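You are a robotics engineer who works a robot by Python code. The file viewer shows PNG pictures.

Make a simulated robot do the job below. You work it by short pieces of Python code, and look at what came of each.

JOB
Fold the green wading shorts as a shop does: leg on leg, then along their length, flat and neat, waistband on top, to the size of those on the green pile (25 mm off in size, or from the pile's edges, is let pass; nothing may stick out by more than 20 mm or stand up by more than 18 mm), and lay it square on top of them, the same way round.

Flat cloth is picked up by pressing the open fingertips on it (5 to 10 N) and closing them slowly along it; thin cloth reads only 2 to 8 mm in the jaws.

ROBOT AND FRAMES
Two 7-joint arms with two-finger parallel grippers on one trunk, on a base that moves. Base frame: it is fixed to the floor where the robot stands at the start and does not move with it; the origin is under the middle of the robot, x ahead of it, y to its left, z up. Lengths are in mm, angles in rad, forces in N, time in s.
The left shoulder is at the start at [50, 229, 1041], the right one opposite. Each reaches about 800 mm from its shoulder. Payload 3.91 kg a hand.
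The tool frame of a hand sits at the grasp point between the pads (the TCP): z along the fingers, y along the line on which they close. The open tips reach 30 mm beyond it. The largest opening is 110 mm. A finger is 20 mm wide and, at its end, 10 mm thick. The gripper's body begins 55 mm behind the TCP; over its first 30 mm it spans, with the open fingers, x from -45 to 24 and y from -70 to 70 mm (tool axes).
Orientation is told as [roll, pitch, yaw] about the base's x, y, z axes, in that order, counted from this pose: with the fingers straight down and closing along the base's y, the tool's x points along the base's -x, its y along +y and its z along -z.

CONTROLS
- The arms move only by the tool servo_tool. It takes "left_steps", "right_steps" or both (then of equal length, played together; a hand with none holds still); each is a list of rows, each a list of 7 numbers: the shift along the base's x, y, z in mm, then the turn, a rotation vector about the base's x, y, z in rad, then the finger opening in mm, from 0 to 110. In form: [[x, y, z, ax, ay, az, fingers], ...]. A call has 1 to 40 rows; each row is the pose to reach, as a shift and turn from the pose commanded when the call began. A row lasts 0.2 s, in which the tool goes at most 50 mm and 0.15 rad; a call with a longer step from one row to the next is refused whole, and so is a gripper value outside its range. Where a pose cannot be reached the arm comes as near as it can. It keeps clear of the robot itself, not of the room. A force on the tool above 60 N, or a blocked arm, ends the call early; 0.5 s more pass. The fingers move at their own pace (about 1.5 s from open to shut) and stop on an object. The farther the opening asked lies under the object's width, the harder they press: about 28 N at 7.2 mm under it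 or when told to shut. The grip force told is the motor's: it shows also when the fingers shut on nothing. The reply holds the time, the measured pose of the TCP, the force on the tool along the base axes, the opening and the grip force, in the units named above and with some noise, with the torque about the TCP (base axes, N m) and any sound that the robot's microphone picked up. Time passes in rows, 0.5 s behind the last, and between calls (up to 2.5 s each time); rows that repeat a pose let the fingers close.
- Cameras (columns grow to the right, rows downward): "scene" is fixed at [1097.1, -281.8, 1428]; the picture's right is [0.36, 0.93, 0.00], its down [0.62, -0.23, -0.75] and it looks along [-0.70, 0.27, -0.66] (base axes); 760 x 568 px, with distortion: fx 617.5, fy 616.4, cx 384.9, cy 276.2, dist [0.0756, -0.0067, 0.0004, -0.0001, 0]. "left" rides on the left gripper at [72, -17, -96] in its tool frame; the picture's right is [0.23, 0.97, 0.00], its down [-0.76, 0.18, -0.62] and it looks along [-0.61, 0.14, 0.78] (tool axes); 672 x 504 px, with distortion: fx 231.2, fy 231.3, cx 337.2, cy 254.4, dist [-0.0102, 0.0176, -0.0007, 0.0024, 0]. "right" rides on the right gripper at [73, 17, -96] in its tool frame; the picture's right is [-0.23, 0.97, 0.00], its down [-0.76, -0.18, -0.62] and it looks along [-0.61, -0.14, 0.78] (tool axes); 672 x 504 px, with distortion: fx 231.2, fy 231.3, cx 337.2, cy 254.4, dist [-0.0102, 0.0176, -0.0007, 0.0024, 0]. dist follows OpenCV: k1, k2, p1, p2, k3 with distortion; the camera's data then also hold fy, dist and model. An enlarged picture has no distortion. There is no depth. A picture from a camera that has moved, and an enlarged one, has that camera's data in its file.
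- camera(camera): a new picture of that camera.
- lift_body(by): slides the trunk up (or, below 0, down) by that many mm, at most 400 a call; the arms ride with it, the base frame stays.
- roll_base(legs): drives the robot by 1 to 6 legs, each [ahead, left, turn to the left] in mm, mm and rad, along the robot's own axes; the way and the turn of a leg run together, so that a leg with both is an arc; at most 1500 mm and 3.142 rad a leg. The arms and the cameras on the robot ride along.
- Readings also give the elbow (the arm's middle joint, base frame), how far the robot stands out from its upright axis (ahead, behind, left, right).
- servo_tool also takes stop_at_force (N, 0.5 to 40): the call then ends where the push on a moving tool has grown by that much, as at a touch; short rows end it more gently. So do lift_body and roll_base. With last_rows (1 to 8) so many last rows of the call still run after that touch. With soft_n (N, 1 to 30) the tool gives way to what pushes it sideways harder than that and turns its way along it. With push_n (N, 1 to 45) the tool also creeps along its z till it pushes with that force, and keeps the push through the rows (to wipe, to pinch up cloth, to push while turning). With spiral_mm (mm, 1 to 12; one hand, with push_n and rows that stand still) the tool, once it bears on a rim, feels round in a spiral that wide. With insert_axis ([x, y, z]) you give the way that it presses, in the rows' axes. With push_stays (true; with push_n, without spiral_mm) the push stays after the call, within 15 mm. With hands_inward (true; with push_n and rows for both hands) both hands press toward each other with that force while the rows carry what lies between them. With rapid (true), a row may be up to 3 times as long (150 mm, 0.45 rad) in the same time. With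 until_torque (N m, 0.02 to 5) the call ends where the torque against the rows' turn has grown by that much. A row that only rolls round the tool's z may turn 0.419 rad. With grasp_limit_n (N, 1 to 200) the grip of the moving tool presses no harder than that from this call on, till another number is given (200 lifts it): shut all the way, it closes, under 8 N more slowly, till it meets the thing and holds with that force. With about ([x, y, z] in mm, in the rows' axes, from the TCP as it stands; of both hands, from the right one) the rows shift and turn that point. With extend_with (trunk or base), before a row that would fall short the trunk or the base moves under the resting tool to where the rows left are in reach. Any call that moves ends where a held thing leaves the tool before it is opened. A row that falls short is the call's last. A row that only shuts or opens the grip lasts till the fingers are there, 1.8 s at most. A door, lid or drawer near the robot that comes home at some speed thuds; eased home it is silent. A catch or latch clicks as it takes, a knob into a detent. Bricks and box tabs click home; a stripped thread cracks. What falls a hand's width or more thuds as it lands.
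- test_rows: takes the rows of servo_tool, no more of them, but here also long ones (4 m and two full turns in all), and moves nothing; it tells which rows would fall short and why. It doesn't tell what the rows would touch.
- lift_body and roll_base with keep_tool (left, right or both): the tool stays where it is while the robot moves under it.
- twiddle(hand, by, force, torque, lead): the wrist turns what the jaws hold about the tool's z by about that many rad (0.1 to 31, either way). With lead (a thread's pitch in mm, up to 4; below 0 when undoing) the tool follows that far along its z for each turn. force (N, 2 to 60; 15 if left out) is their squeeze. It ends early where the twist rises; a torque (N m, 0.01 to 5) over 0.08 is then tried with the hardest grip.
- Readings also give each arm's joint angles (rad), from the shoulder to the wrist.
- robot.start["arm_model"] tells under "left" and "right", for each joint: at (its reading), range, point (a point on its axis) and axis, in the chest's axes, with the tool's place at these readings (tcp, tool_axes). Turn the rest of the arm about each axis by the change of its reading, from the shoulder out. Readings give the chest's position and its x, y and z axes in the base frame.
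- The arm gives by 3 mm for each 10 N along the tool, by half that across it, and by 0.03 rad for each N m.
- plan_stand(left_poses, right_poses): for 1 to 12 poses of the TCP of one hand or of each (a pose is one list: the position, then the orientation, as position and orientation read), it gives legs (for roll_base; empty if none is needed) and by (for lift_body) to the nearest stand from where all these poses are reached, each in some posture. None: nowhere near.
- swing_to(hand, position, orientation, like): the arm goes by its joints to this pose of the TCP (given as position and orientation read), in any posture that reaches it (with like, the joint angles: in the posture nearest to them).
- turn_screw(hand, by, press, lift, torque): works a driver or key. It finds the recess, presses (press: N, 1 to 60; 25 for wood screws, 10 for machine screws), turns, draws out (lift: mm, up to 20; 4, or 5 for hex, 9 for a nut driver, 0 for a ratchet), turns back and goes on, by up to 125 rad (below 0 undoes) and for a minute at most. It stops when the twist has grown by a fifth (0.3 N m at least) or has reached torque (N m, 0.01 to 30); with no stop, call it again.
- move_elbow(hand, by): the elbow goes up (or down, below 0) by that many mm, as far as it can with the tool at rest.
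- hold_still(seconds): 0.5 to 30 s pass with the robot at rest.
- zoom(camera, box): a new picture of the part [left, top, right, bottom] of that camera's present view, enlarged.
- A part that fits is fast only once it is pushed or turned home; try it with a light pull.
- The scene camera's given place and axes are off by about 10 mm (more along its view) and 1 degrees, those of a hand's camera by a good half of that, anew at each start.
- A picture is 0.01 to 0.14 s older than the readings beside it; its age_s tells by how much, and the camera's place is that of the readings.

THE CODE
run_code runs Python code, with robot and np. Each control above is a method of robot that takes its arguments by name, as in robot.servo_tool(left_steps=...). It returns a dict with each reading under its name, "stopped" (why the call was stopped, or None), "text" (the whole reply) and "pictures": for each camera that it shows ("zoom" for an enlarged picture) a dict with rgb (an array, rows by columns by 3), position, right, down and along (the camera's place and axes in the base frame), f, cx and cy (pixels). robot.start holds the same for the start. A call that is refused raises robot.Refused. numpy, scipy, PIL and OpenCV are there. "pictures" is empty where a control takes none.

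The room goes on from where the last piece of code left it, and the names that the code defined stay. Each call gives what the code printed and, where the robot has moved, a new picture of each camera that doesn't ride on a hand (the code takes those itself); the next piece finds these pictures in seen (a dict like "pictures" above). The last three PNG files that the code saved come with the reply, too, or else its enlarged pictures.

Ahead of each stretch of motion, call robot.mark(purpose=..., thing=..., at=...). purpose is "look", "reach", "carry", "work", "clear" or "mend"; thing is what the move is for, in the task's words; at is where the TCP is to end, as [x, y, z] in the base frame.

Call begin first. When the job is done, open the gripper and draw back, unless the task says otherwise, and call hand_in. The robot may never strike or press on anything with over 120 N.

Request:
begin()

```text
The code runs in /workdir/runs/start0.
clock: 0.0
left_position: [465.6, 134.9, 1065.5]
left_orientation: [-0.004, -0.005, 0.009]
left_wrist_force: [0.0, 0.0, 0.0]
left_wrist_torque: [0.0, 0.0, 0.0]
left_opening: 109.9
left_gripper_force: 0.1
left_joint angles: [2.206, 0.515, -1.805, 1.487, -1.035, 1.707, -2.189]
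left_elbow: [278.0, 365.0, 1203.0]
right_position: [315.2, -153.7, 1132.5]
right_orientation: [0.007, 0.002, 0.005]
right_wrist_force: [0.0, 0.0, 0.0]
right_wrist_torque: [0.0, 0.0, 0.0]
right_opening: 109.9
right_gripper_force: 0.1
right_joint angles: [2.637, 0.696, -1.883, 1.871, -0.693, 1.735, -2.025]
right_elbow: [176.1, -413.1, 1257.0]
trunk travel left (down, up): [-261.0, 242.0]
robot x, y, heading: [-2.1, -0.7, -0.001]
stands out: [510.0, 300.0, 430.0, 480.0]
chest position: [0.1, -0.1, 1040.7]
chest axes: [[1.0, 0.0, 0.0], [0.0, 1.0, 0.0], [0.0, 0.0, 1.0]]
at 0 s; pictures: scene
```

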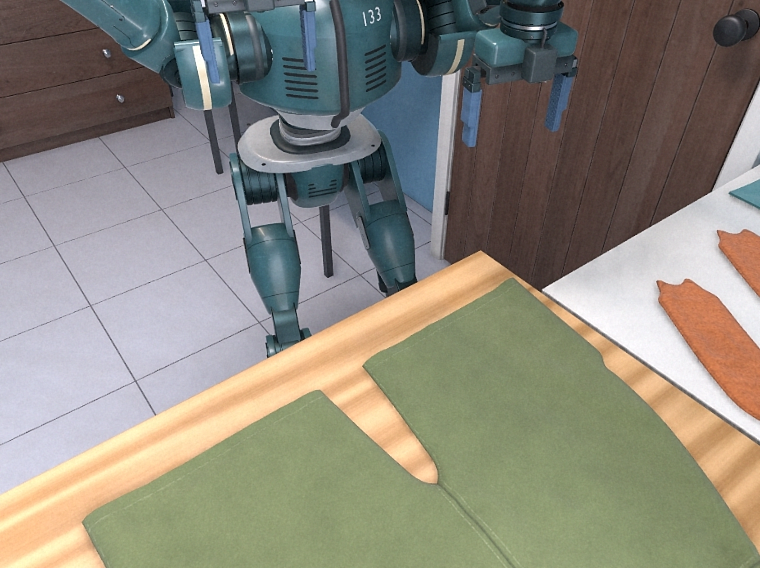

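```python
from PIL import Image
import json
print(robot.start.keys())
print(robot.start['arm_model'])
rl=robot.camera(camera='left'); rr=robot.camera(camera='right')
print(rl['text'])
for n,r in (('left',rl),('right',rr)):
    p=r['pictures'][n]
    print({k:v for k,v in p.items() if k!='rgb'})
    Image.fromarray(p['rgb']).resize((1344,1008),Image.LANCZOS).save(n+'0.png')
p=robot.start['pictures']['scene']
print({k:v for k,v in p.items() if k!='rgb'})
```

```text
dict_keys(['stopped', 'text', 'clock', 'left_position', 'left_orientation', 'left_wrist_force', 'left_wrist_torque', 'left_opening', 'left_gripper_force', 'left_joint angles', 'left_elbow', 'right_position', 'right_orientation', 'right_wrist_force', 'right_wrist_torque', 'right_opening', 'right_gripper_force', 'right_joint angles', 'right_elbow', 'trunk travel left (down, up)', 'robot x, y, heading', 'stands out', 'chest position', 'chest axes', 'pictures', 'arm_model'])
{'left': {'at': [2.20679, 0.51487, -1.80467, 1.48632, -1.03533, 1.7078, -2.18882], 'range': [[-1.15192, 2.96706], [-0.40143, 2.56563], [-2.56563, 2.56563], [0.03491, 2.51327], [-2.86234, 2.86234], [-2.00713, 2.00713], [-3.00197, 3.00197]], 'point': [[50.0, 164.6, 0.0], [50.0, 229.0, 0.0], [115.1, 274.8, 48.1], [277.5, 364.7, 162.2], [346.3, 299.0, 185.9], [464.7, 135.4, 214.8], [464.9, 135.2, 159.8]], 'axis': [[0.0, -1.0, 0.0], [-0.5939, 0.0, 0.8045], [-0.7002, -0.4925, -0.5169], [0.4859, 0.2017, -0.8504], [-0.5803, 0.802, -0.1414], [0.81, 0.5864, 0.0019], [-0.0044, 0.0029, 1.0]], 'slides': [False, False, False, False, False, False, False], 'tcp': [465.5, 134.8, 24.8], 'tool_axes': [[-1.0, -0.0086, -0.0044], [-0.0086, 1.0, -0.0029], [0.0044, -0.0029, -1.0]]}, 'right': {'at': [2.63684, 0.69586, -1.88391, 1.87134, -0.69237, 1.73468, -2.02511], 'range':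 [[-1.15192, 2.96706], [-0.40143, 2.56563], [-2.56563, 2.56563], [0.03491, 2.51327], [-2.86234, 2.86234], [-2.00713, 2.00713], [-3.00197, 3.00197]], 'point': [[50.0, -164.6, 0.0], [50.0, -229.0, 0.0], [84.5, -288.6, 62.5], [176.3, -413.1, 216.0], [228.0, -335.9, 247.3], [315.5, -154.9, 281.7], [315.4, -154.5, 226.7]], 'axis': [[0.0, -1.0, 0.0], [0.8753, 0.0, -0.4835], [0.3711, -0.6411, 0.6718], [-0.7373, 0.2363, 0.6328], [0.4293, 0.8873, 0.1688], [-0.9005, 0.4348, 0.0047], [-0.0018, 0.0072, -1.0]], 'slides': [False, False, False, False, False, False, False], 'tcp': [315.2, -153.5, 91.7], 'tool_axes': [[-1.0, -0.0045, 0.0018], [-0.0045, 1.0, 0.0072], [-0.0018, 0.0072, -1.0]]}}
taken
{'position': array([ 392.1,  116.8, 1161.6]), 'right': array([-0.2343,  0.9721, -0.0052]), 'down': array([0.7578, 0.1859, 0.6254]), 'along': array([ 0.609 ,  0.1426, -0.7803]), 'f': 231.2, 'cx': 337.2, 'cy': 254.4, 'fy': 231.3, 'dist': array([-0.0102,  0.0176, -0.0007,  0.0024,  0.    ]), 'model': 'radial', 'age_s': 0.076}
{'position': array([ 242. , -136.7, 1228.4]), 'right': array([0.2243, 0.9745, 0.0046]), 'down': array([ 0.7635, -0.1787,  0.6207]), 'along': array([ 0.6056, -0.1356, -0.7841]), 'f': 231.2, 'cx': 337.2, 'cy': 254.4, 'fy': 231.3, 'dist': array([-0.0102,  0.0176, -0.0007,  0.0024,  0.    ]), 'model': 'radial', 'age_s': 0.083}
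{'position': array([1097.1, -281.8, 1428. ]), 'right': array([0.3555, 0.9347, 0.    ]), 'down': array([ 0.6168, -0.2346, -0.7514]), 'along': array([-0.7023,  0.2671, -0.6599]), 'f': 617.5, 'cx': 384.9, 'cy': 276.2, 'fy': 616.4, 'dist': array([ 0.0756, -0.0067,  0.0004, -0.0001,  0.    ]), 'model': 'radial', 'age_s': 0.081}
at 0 s; pictures: left0.png, right0.png
```

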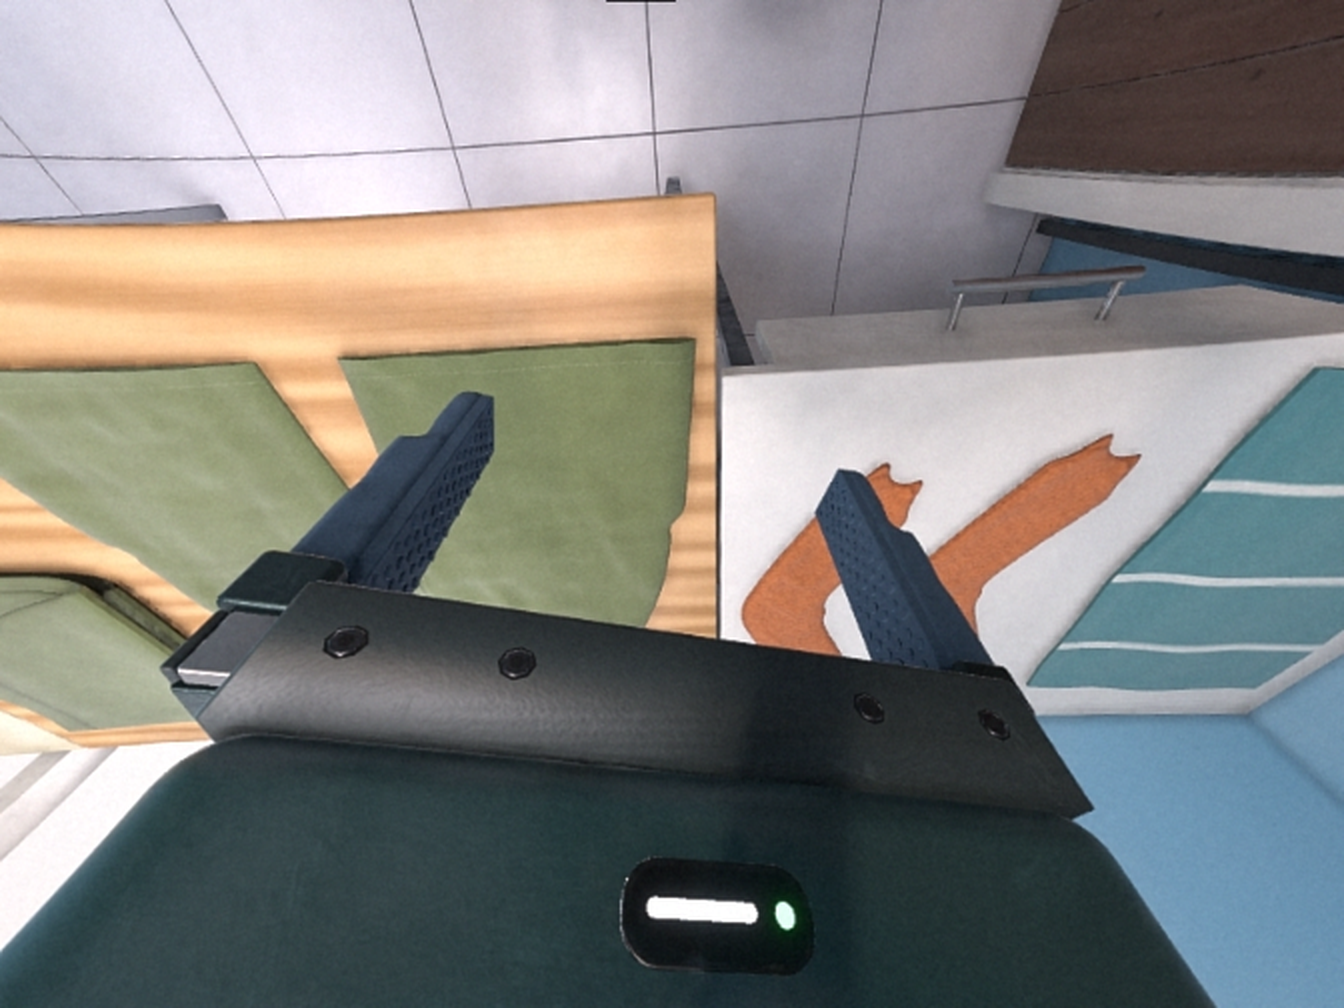

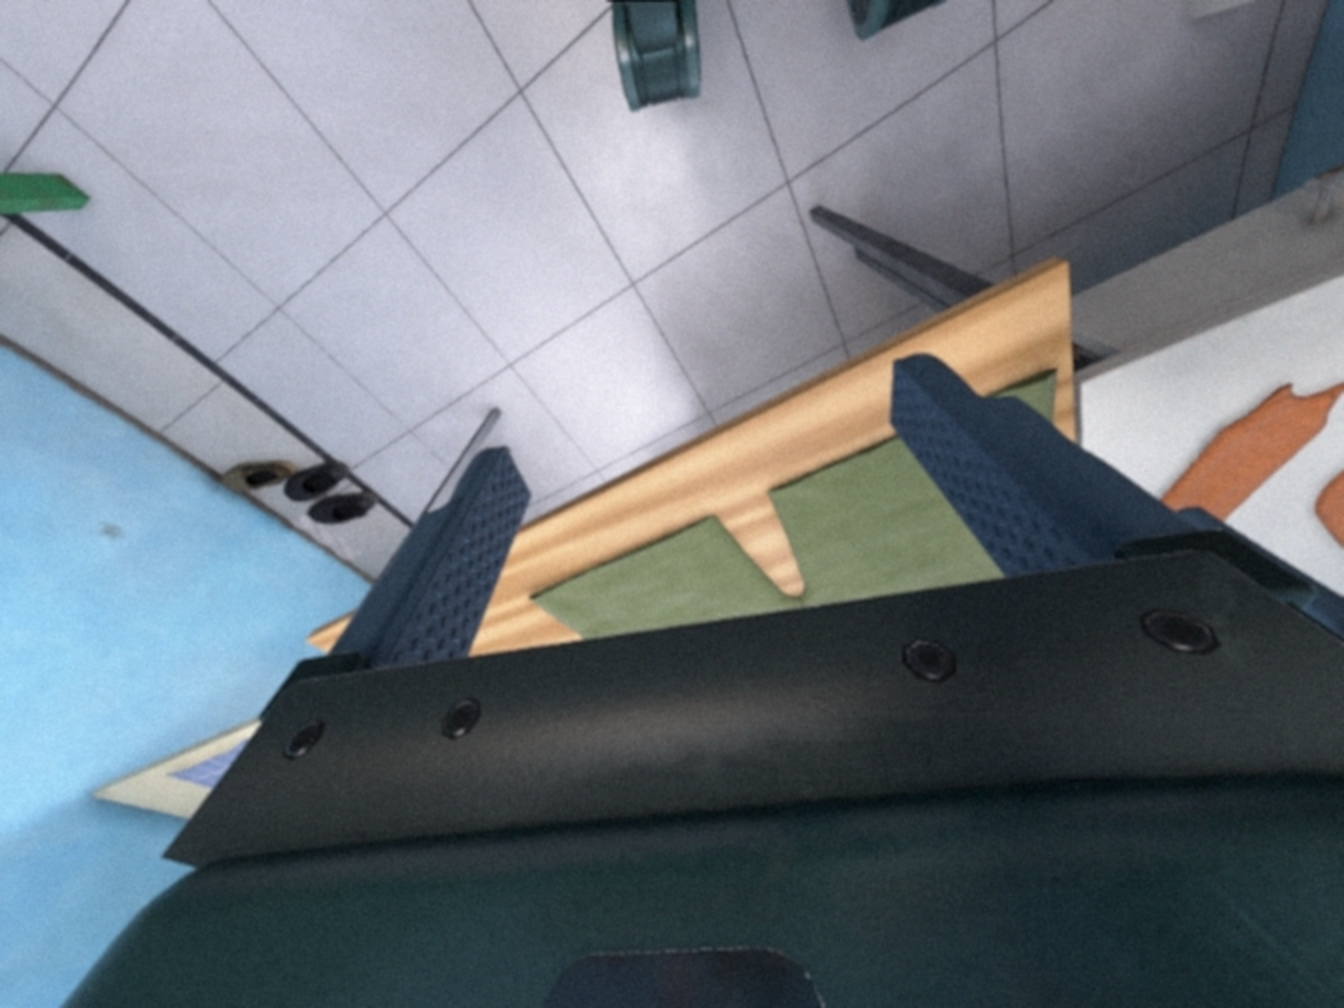

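```python
import cv2
def Kd(p):
    K=np.array([[p['f'],0,p['cx']],[0,p.get('fy',p['f']),p['cy']],[0,0,1.]])
    d=np.array(p.get('dist',np.zeros(5)),float)
    return K,d
def Rm(p): return np.array([p['right'],p['down'],p['along']],float)
def ray(p,uv):
    K,d=Kd(p)
    n=cv2.undistortPoints(np.array(uv,float).reshape(-1,1,2),K,d).reshape(-1,2)
    v=np.c_[n,np.ones(len(n))]@Rm(p)
    return v/np.linalg.norm(v,axis=1,keepdims=True)
def onz(p,uv,z):
    v=ray(p,uv); o=np.array(p['position'],float)
    return o+v*((z-o[2])/v[:,2])[:,None]
def proj(p,X):
    K,d=Kd(p)
    Xc=(np.array(X,float).reshape(-1,3)-p['position'])@Rm(p).T
    uv,_=cv2.projectPoints(Xc,np.zeros(3),np.zeros(3),K,d)
    return uv.reshape(-1,2),Xc[:,2]
def tri(obs):
    A=np.zeros((3,3));b=np.zeros(3);L=[]
    for p,uv in obs:
        v=ray(p,[uv])[0];o=np.array(p['position'],float)
        M=np.eye(3)-np.outer(v,v);A+=M;b+=M@o;L.append((M,o))
    X=np.linalg.solve(A,b)
    return X.round(1),[round(float(np.linalg.norm(M@(X-o))),1) for M,o in L]
def ortho(p,z,xr=(200,1100),yr=(-900,600),s=1.0):
    # picture: up = +x, left = +y
    xs=np.arange(xr[1],xr[0],-s); ys=np.arange(yr[1],yr[0],-s)
    YY,XX=np.meshgrid(ys,xs)
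    P=np.c_[XX.ravel(),YY.ravel(),np.full(XX.size,z)]
    Xc=(P-p['position'])@Rm(p).T
    K,d=Kd(p)
    zc=np.maximum(Xc[:,2],1e-3)
    x=Xc[:,0]/zc;y=Xc[:,1]/zc;r2=x*x+y*y
    k=1+d[0]*r2+d[1]*r2*r2+d[4]*r2**3
    xd=x*k+2*d[2]*x*y+d[3]*(r2+2*x*x); yd=y*k+d[2]*(r2+2*y*y)+2*d[3]*x*y
    u=K[0,0]*xd+K[0,2]; v=K[1,1]*yd+K[1,2]
    bad=(Xc[:,2]<1)|(r2>(4.5 if p['f']<300 else 1.5))
    u[bad]=-10;v[bad]=-10
    im=cv2.remap(np.ascontiguousarray(p['rgb']),u.reshape(XX.shape).astype('f4'),v.reshape(XX.shape).astype('f4'),cv2.INTER_CUBIC)
    return im
def grid(im,xr,yr,s=1.0,step=100):
    im=im.copy()
    ov=im.copy()
    for x in range(int(np.ceil(xr[0]/step))*step,int(xr[1])+1,step):
        r=int(round((xr[1]-x)/s)); cv2.line(ov,(0,r),(im.shape[1],r),(255,255,255),1)
    for y in range(int(np.ceil(yr[0]/step))*step,int(yr[1])+1,step):
        c=int(round((yr[1]-y)/s)); cv2.line(ov,(c,0),(c,im.shape[0]),(255,255,255),1)
    im=cv2.addWeighted(im,0.65,ov,0.35,0)
    for x in range(int(np.ceil(xr[0]/step))*step,int(xr[1])+1,step):
        r=int(round((xr[1]-x)/s)); cv2.putText(im,str(x),(2,r-2),0,0.45,(255,0,0),1)
    for y in range(int(np.ceil(yr[0]/step))*step,int(yr[1])+1,step):
        c=int(round((yr[1]-y)/s)); cv2.putText(im,str(y),(c+2,14),0,0.45,(255,0,0),1)
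    return im
S0=robot.start['pictures']['scene']; L0=rl['pictures']['left']; R0=rr['pictures']['right']
for nm,s,l,r in [('table corner',(481,251),(715,195),(1068,261)),('hem LL',(513,278),(696,339),(1056,369)),('hem L in',(363,364),(338,358),(768,491)),('hem R in',(320,390),(255,363),(717,515)),('white corner',(542,290),(722,377),(1081,381))]:
    l=(np.array(l)+.5)/2-.5; r=(np.array(r)+.5)/2-.5
    print(nm,tri([(S0,s),(L0,l),(R0,r)]),tri([(L0,l),(R0,r)]),tri([(S0,s),(L0,l)]))
print(tri([(S0,(82,521)),(R0,(531/2,597/2))]),tri([(S0,(437,484)),(R0,(802/2,596/2))]))
```

```text
table corner (array([405.9, 155.6, 787.4]), [7.0, 12.2, 17.4]) (array([401.7, 151.7, 808.1]), [13.5, 13.5]) (array([414.9, 147. , 789.2]), [0.6, 0.6])
hem LL (array([496.8, 164.3, 800.8]), [8.8, 10.4, 15.9]) (array([488.1, 160.3, 823.1]), [11.3, 11.3]) (array([504.4, 156.2, 801.6]), [2.9, 2.9])
hem L in (array([ 580.8, -110.1,  798.2]), [6.7, 8.2, 11.6]) (array([ 573.5, -103.4,  810.4]), [8.4, 8.4]) (array([ 586.4, -116.2,  801.7]), [2.2, 2.2])
hem R in (array([ 602.3, -174.7,  798. ]), [7.5, 7.6, 12.1]) (array([ 593.1, -165.1,  811.7]), [7.8, 7.8]) (array([ 607.3, -181.3,  801.5]), [2.1, 2.1])
white corner (array([524.7, 198.2, 789.1]), [7.9, 13.1, 18.5]) (array([509.7, 187.6, 820.8]), [13.3, 13.3]) (array([533.9, 188.5, 791.2]), [1.0, 1.0])
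(array([ 682.2, -451.3,  799.5]), [8.8, 8.8]) (array([770.4, -83.1, 791.2]), [11.6, 11.6])
at 0 s; pictures: none, as the robot has not moved
```

```python
xr=(300,1400);yr=(-1000,600)
for n,p in (('S',S0),('L',L0),('R',R0)):
    Image.fromarray(grid(ortho(p,797,xr,yr,1.5),xr,yr,1.5)).save('o'+n+'.png')
```

```text
at 0 s; pictures: oS.png, oL.png, oR.png
```

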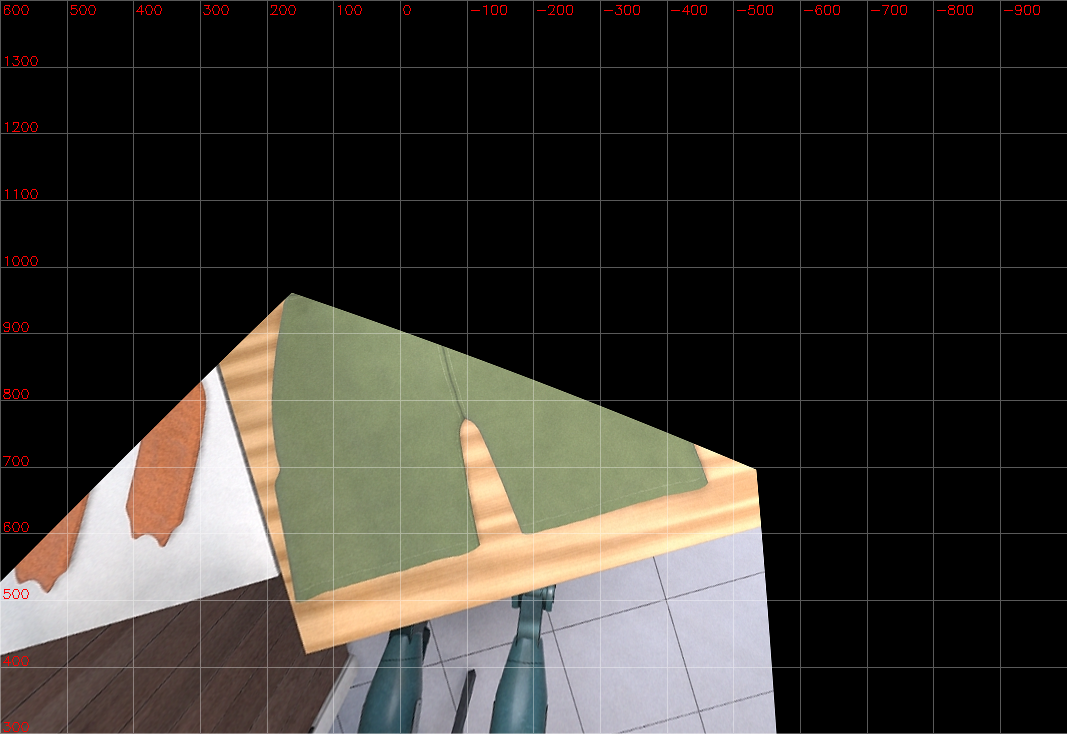

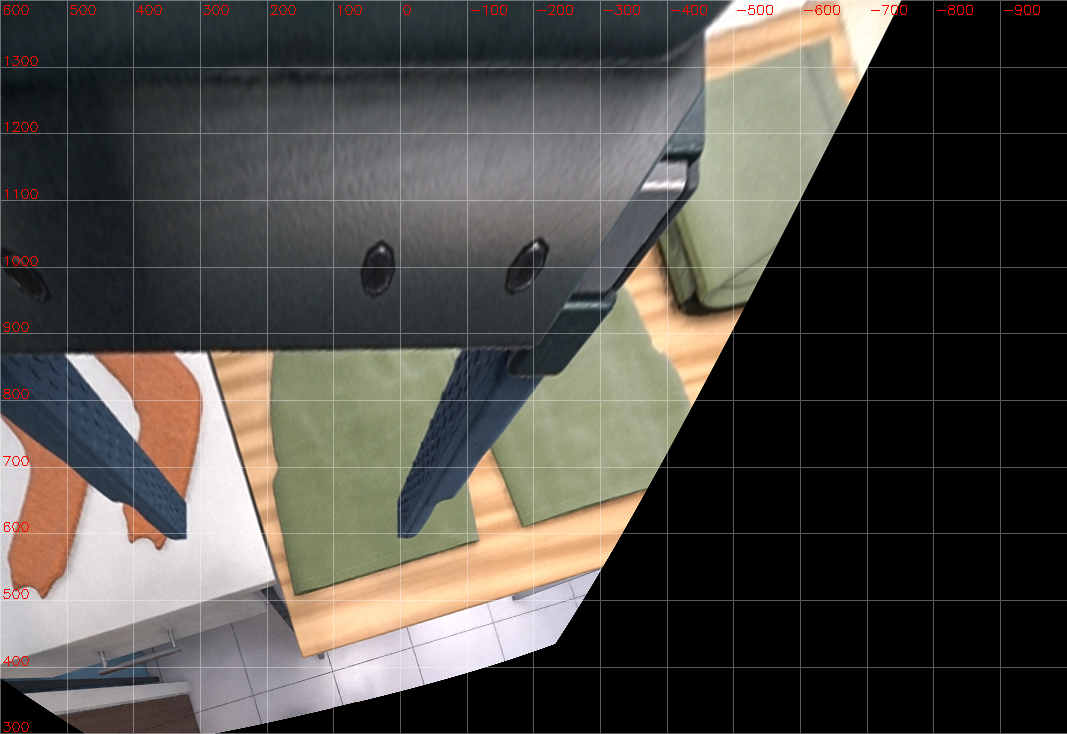

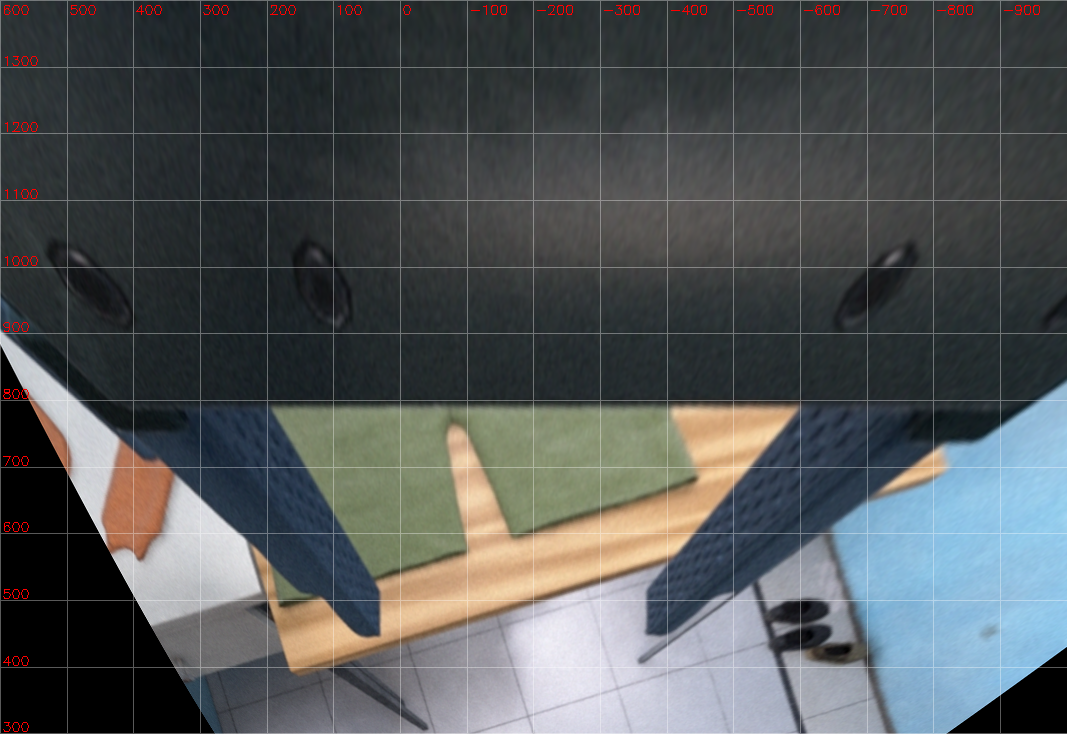

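```python
from scipy.spatial.transform import Rotation as Rot
z=robot.zoom(camera='scene',box=[200,60,460,380])
Image.fromarray(z['pictures']['zoom']['rgb']).save('z.png')
def lin(shift,rv,op,n):
    return [[*(np.array(shift)*(i/n)),*(np.array(rv)*(i/n)),op] for i in range(1,n+1)]
t=robot.test_rows(left_steps=lin([40,-60,260],[0,-0.6,0],110,8),right_steps=lin([200,-200,200],[0,-0.6,0],110,8))
print(t['text'])
print(robot.plan_stand(left_poses=[[1050,100,830,0,0,0.28]])['text'])
print(robot.plan_stand(left_poses=[[950,100,830,0,0,0.28]])['text'])
print(robot.plan_stand(left_poses=[[850,100,830,0,0,0.28]])['text'])
```

```text
every row is in reach
legs: None
by: None
legs: [[300.0, -225.0, 0.0], [0.0, 0.0, -1.047]]
by: 0.0
legs: [[300.0, -225.0, 0.0], [0.0, 0.0, -0.262]]
by: 0.0
at 0 s; pictures: scene, z.png
```

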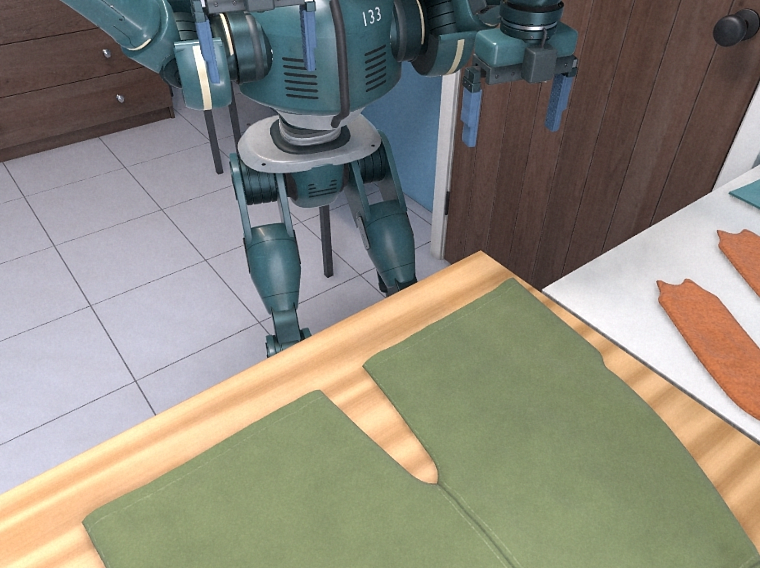

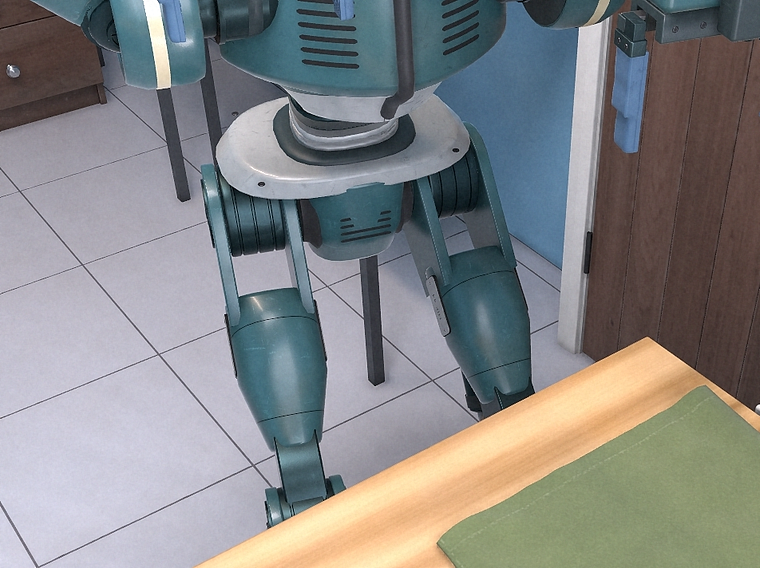

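```python
robot.mark(purpose='look',thing='green wading shorts and the green pile',at=[505,75,1325])
r=robot.servo_tool(left_steps=lin([40,-60,260],[0,-0.6,0],110,8),right_steps=lin([200,-200,200],[0,-0.6,0],110,8))
print(r['text'])
L1=robot.camera(camera='left')['pictures']['left']; R1=robot.camera(camera='right')['pictures']['right']
def up(p,name,k=2,rot=True):
    im=Image.fromarray(p['rgb']); im=im.resize((im.width*k,im.height*k),Image.LANCZOS); im.save(name)
up(L1,'l.png');up(R1,'r.png')
```

```text
clock: 2.7
left_position: [505.4, 74.7, 1325.1]
left_orientation: [-0.008, -0.607, 0.014]
left_wrist_force: [0.1, 0.4, -0.3]
left_wrist_torque: [-0.04, 0.0, -0.02]
left_opening: 109.9
left_gripper_force: 0.2
left_joint angles: [2.52, 0.103, -1.689, 0.761, -1.274, 1.758, -2.466]
left_elbow: [233.1, 241.0, 1292.0]
right_position: [515.1, -353.9, 1332.2]
right_orientation: [0.005, -0.6, 0.007]
right_wrist_force: [-1.2, -0.9, 0.2]
right_wrist_torque: [0.12, -0.11, 0.07]
right_opening: 109.9
right_gripper_force: 0.0
right_joint angles: [2.536, 0.552, -1.772, 0.693, -1.36, 1.805, -3.011]
right_elbow: [208.8, -374.9, 1264.0]
left joints allow a turn about the tool's z of: [0.524, -5.585]
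right joints allow a turn about the tool's z of: [6.109, 0.0]
trunk travel left (down, up): [-261.0, 242.0]
robot x, y, heading: [-2.1, -0.7, -0.001]
stands out: [540.0, 300.0, 310.0, 440.0]
chest position: [0.2, -0.1, 1040.7]
chest axes: [[1.0, 0.0, 0.0], [0.0, 1.0, 0.0], [0.0, 0.0, 1.0]]
at 3 s; pictures: scene, l.png, r.png
```

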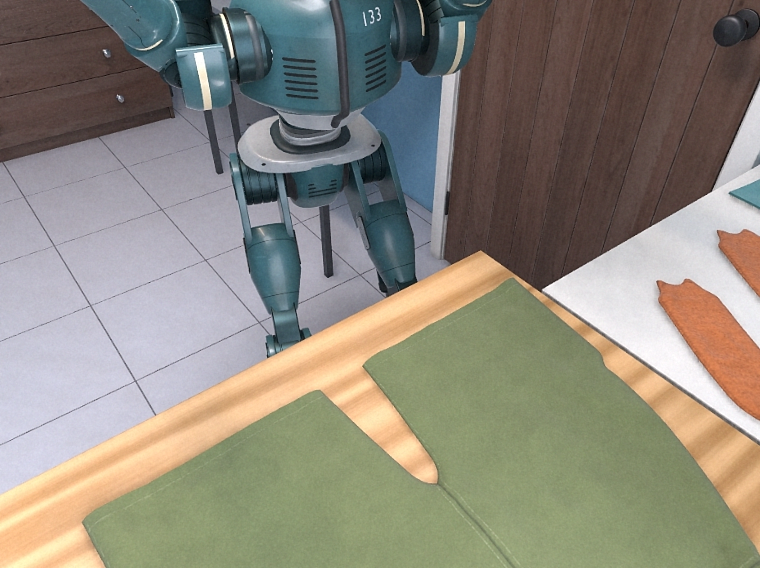

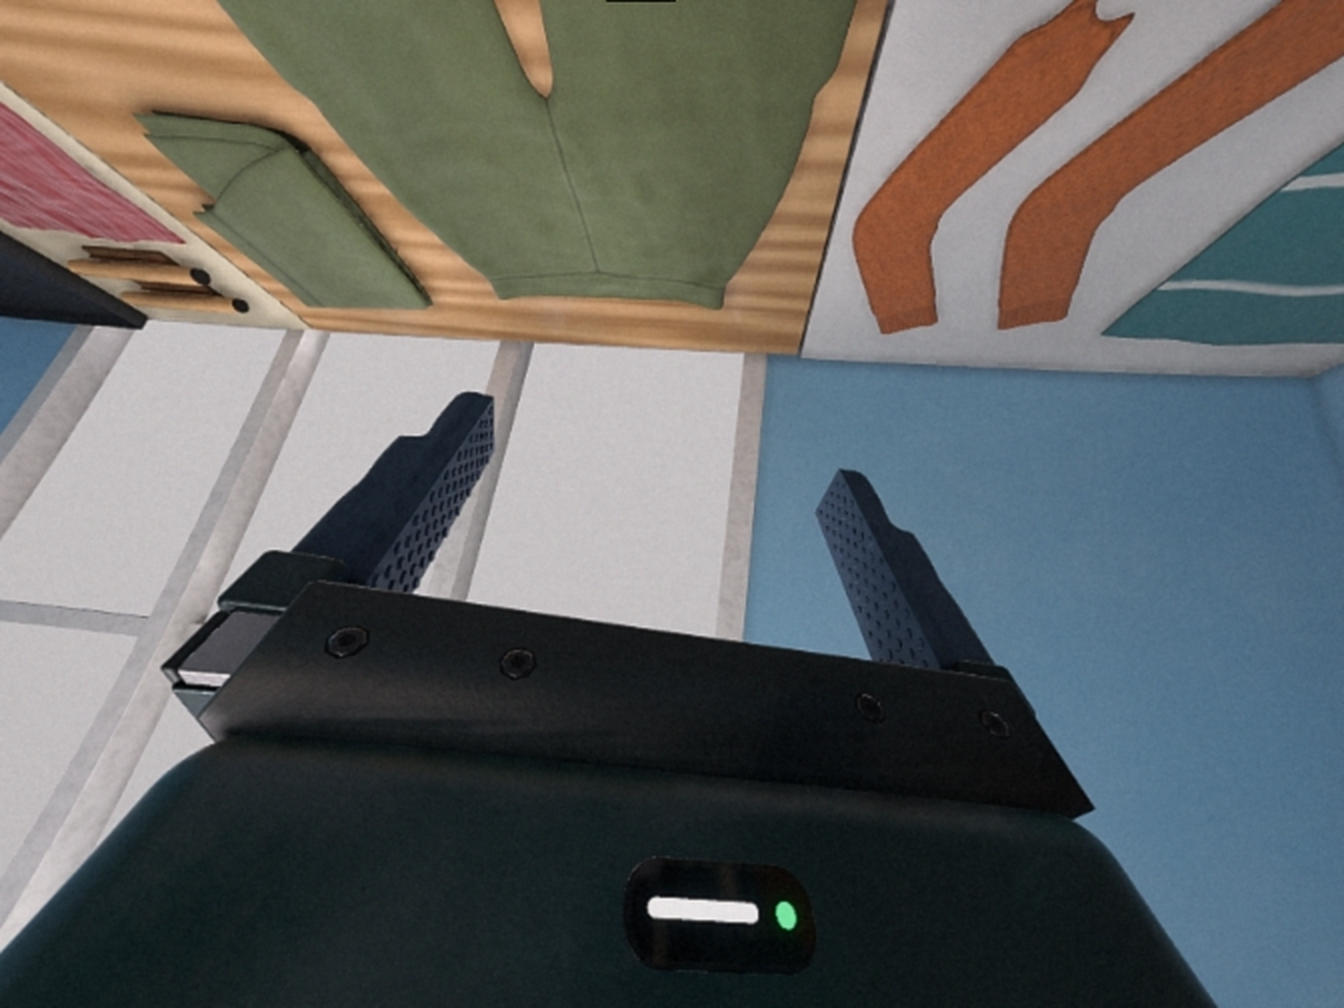

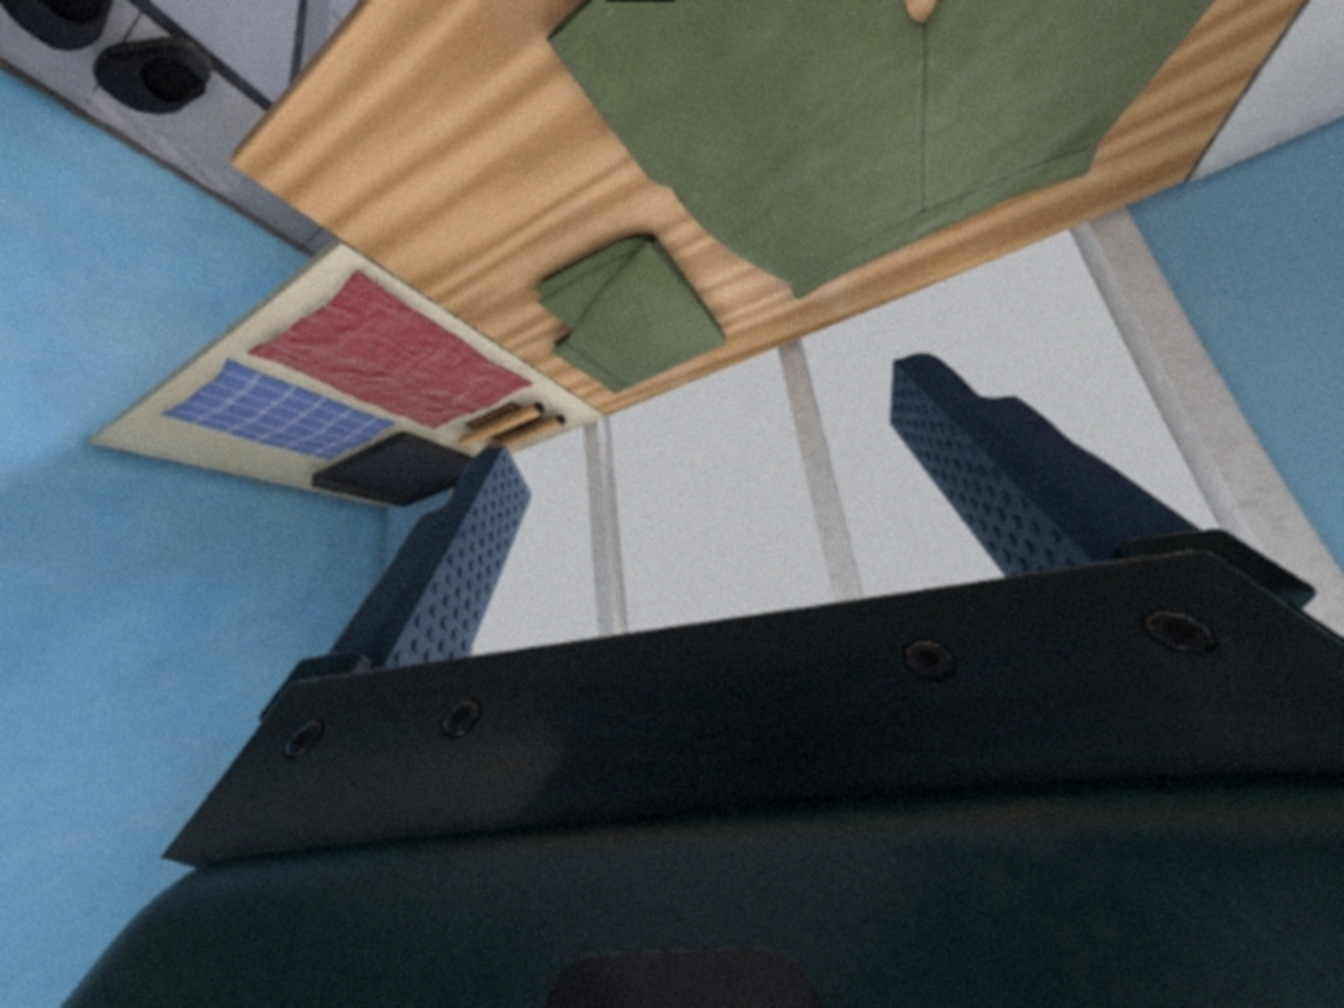

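```python
def zm(cam,box): return robot.zoom(camera=cam,box=box)['pictures']['zoom']
ZL1=zm('left',[55,40,230,170]); ZR1=zm('right',[255,105,375,205]); ZL1w=zm('left',[200,20,440,190])
ZR1w=zm('right',[300,0,620,200])
for n,p in (('a',ZL1),('b',ZR1),('c',ZL1w)):
    print(p['rgb'].shape,{k:v for k,v in p.items() if k!='rgb'})
    up(p,n+'.png')
```

```text
(506, 672, 3) {'position': array([ 390.4,   56.5, 1363.2]), 'right': array([-0.1928,  0.9713, -0.139 ]), 'down': array([0.2687, 0.1885, 0.9446]), 'along': array([ 0.9437,  0.1448, -0.2974]), 'f': 898.8, 'cx': 1082.1, 'cy': 825.5, 'age_s': 0.091}
(506, 672, 3) {'position': array([ 400.2, -337.3, 1370.2]), 'right': array([0.1804, 0.9749, 0.1307]), 'down': array([ 0.278 , -0.1781,  0.944 ]), 'along': array([ 0.9435, -0.1339, -0.3031]), 'f': 1168.0, 'cx': 449.1, 'cy': 754.7, 'age_s': 0.065}
(506, 672, 3) {'position': array([ 390.4,   56.5, 1363.2]), 'right': array([-0.1928,  0.9713, -0.139 ]), 'down': array([0.2687, 0.1885, 0.9446]), 'along': array([ 0.9437,  0.1448, -0.2974]), 'f': 646.2, 'cx': 385.3, 'cy': 666.7, 'age_s': 0.091}
at 3 s; pictures: a.png, b.png, c.png
```

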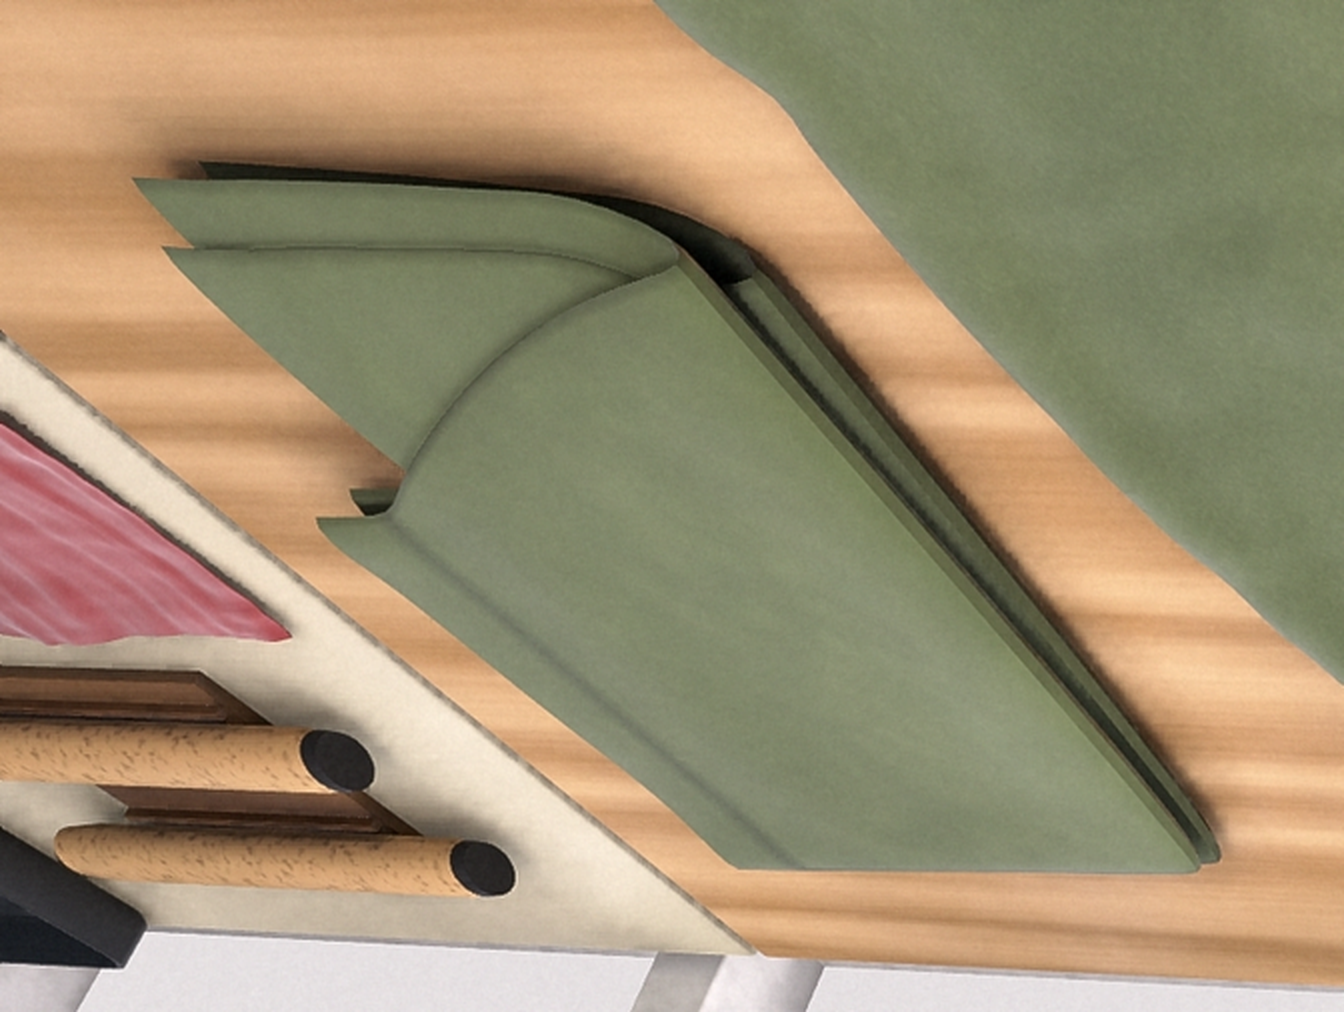

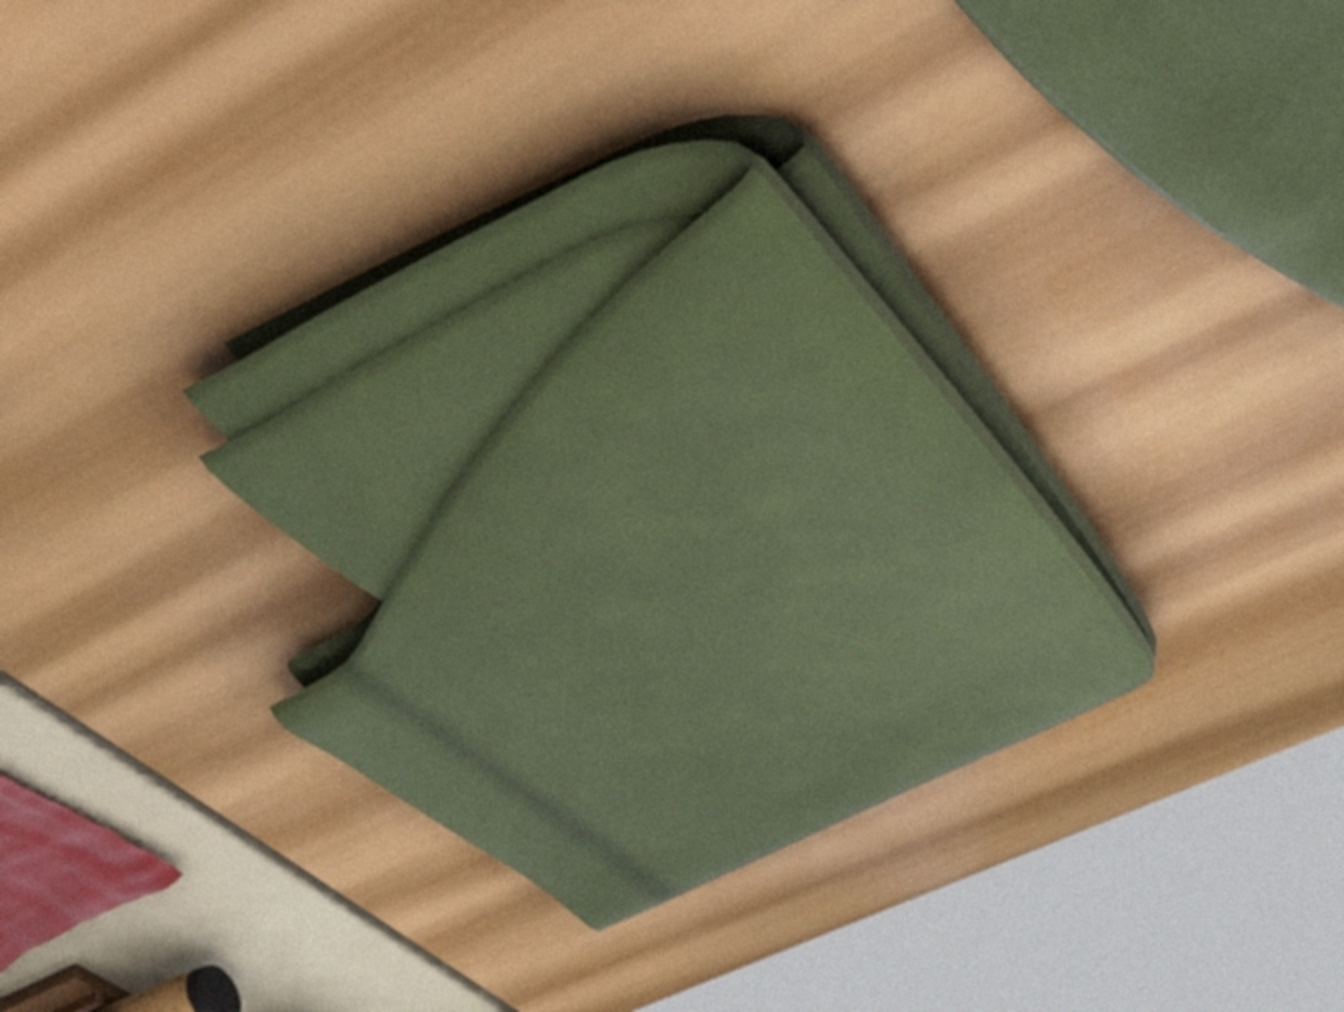

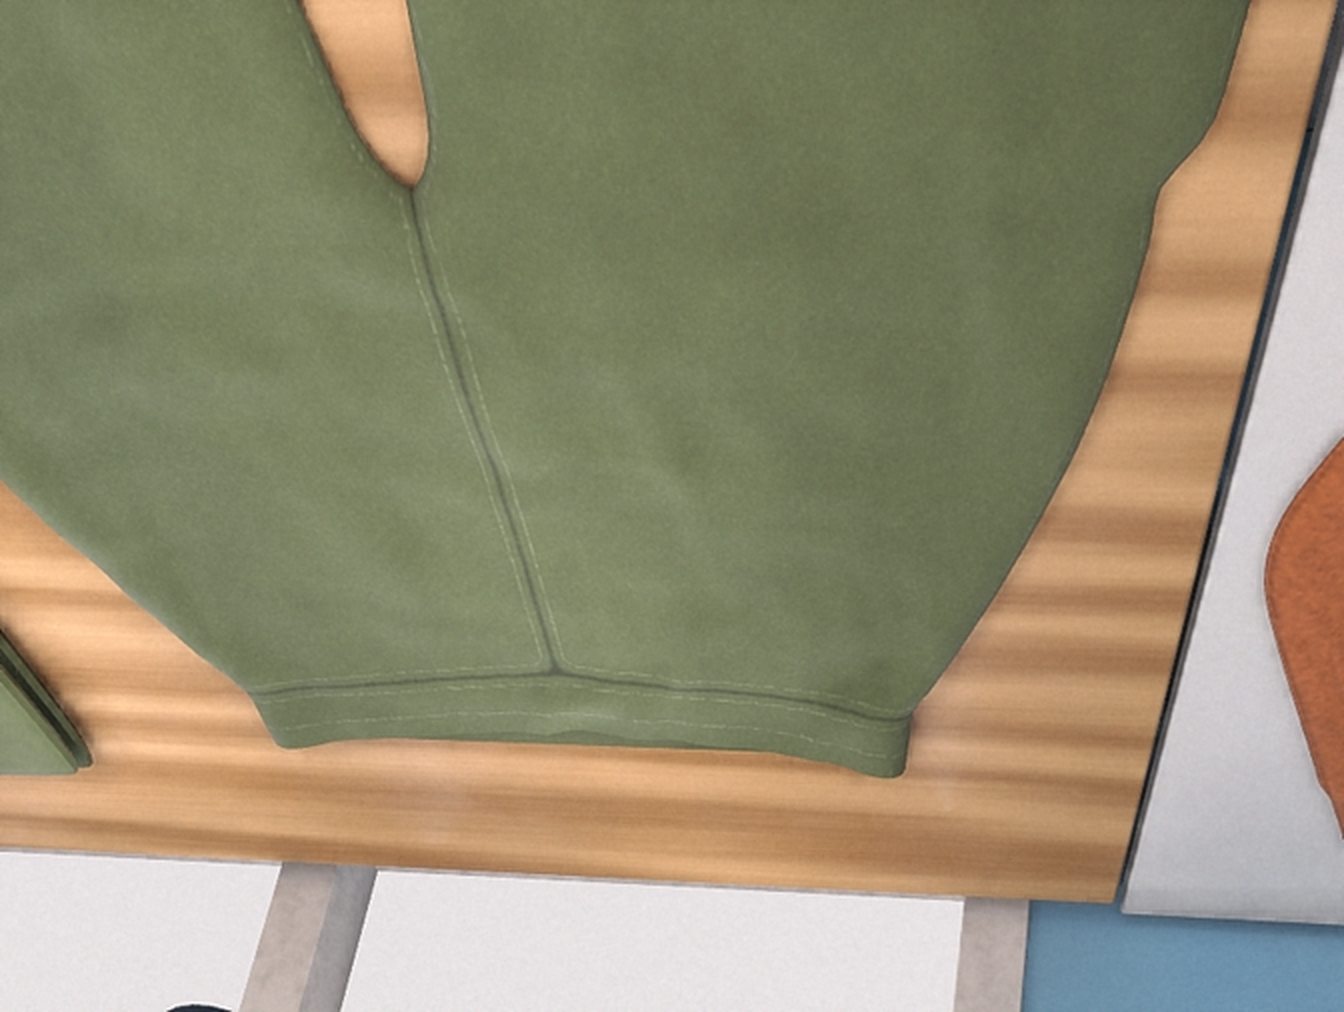

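```python
xr=(400,1400);yr=(-900,500)
for n,p in (('L',L1),('R',R1)):
    Image.fromarray(grid(ortho(p,797,xr,yr,1.2),xr,yr,1.2)).save('o'+n+'.png')
up(ZR1w,'c.png')
h=lambda u:(np.array(u,float)+.5)/2-.5
for nm,a,b in [('top waist outer',(317,519),(272,708)),('top waist inner',(735,867),(598,930)),('hem1',(163,247),(201,458)),('hem2',(133,179),(184,391)),('fold near',(680,262),(757,160)),('low hem',(199,162),(226,343)),('low waist',(351,490),(289,663))]:
    print(nm,tri([(ZL1,h(a)),(ZR1,h(b))]))
for nm,a,b in [('far left',(800,355),(1187,180)),('far right',(310,329),(606,414)),('crotch',(547,97),(922,22)),('wR',(503,298),(797,297)),('wL',(722,308),(1088,172))]:
    print(nm,tri([(L1,h(a)),(R1,h(b))]))
```

```text
top waist outer (array([1044.1, -603.5,  848.3]), [8.8, 8.8])
top waist inner (array([1208. , -539.8,  853.8]), [8.1, 8.1])
hem1 (array([ 936.8, -575.9,  844. ]), [8.7, 8.7])
hem2 (array([ 916.1, -570.4,  840.2]), [9.1, 9.1])
fold near (array([ 883. , -392.2,  848. ]), [9.1, 9.1])
low hem (array([ 915.1, -556.5,  827.9]), [9.1, 9.1])
low waist (array([1040.5, -594.9,  834.9]), [8.7, 8.7])
far left (array([1011.8,  324.4,  852.4]), [5.8, 5.8])
far right (array([1301.7, -589.4,  840.3]), [11.0, 11.0])
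crotch (array([747.8, -84.9, 829.6]), [9.8, 9.8])
wR (array([1073.2, -178.6,  834.3]), [8.4, 8.4])
wL (array([944.1, 167.6, 859.1]), [6.4, 6.4])
at 3 s; pictures: oL.png, oR.png, c.png
```

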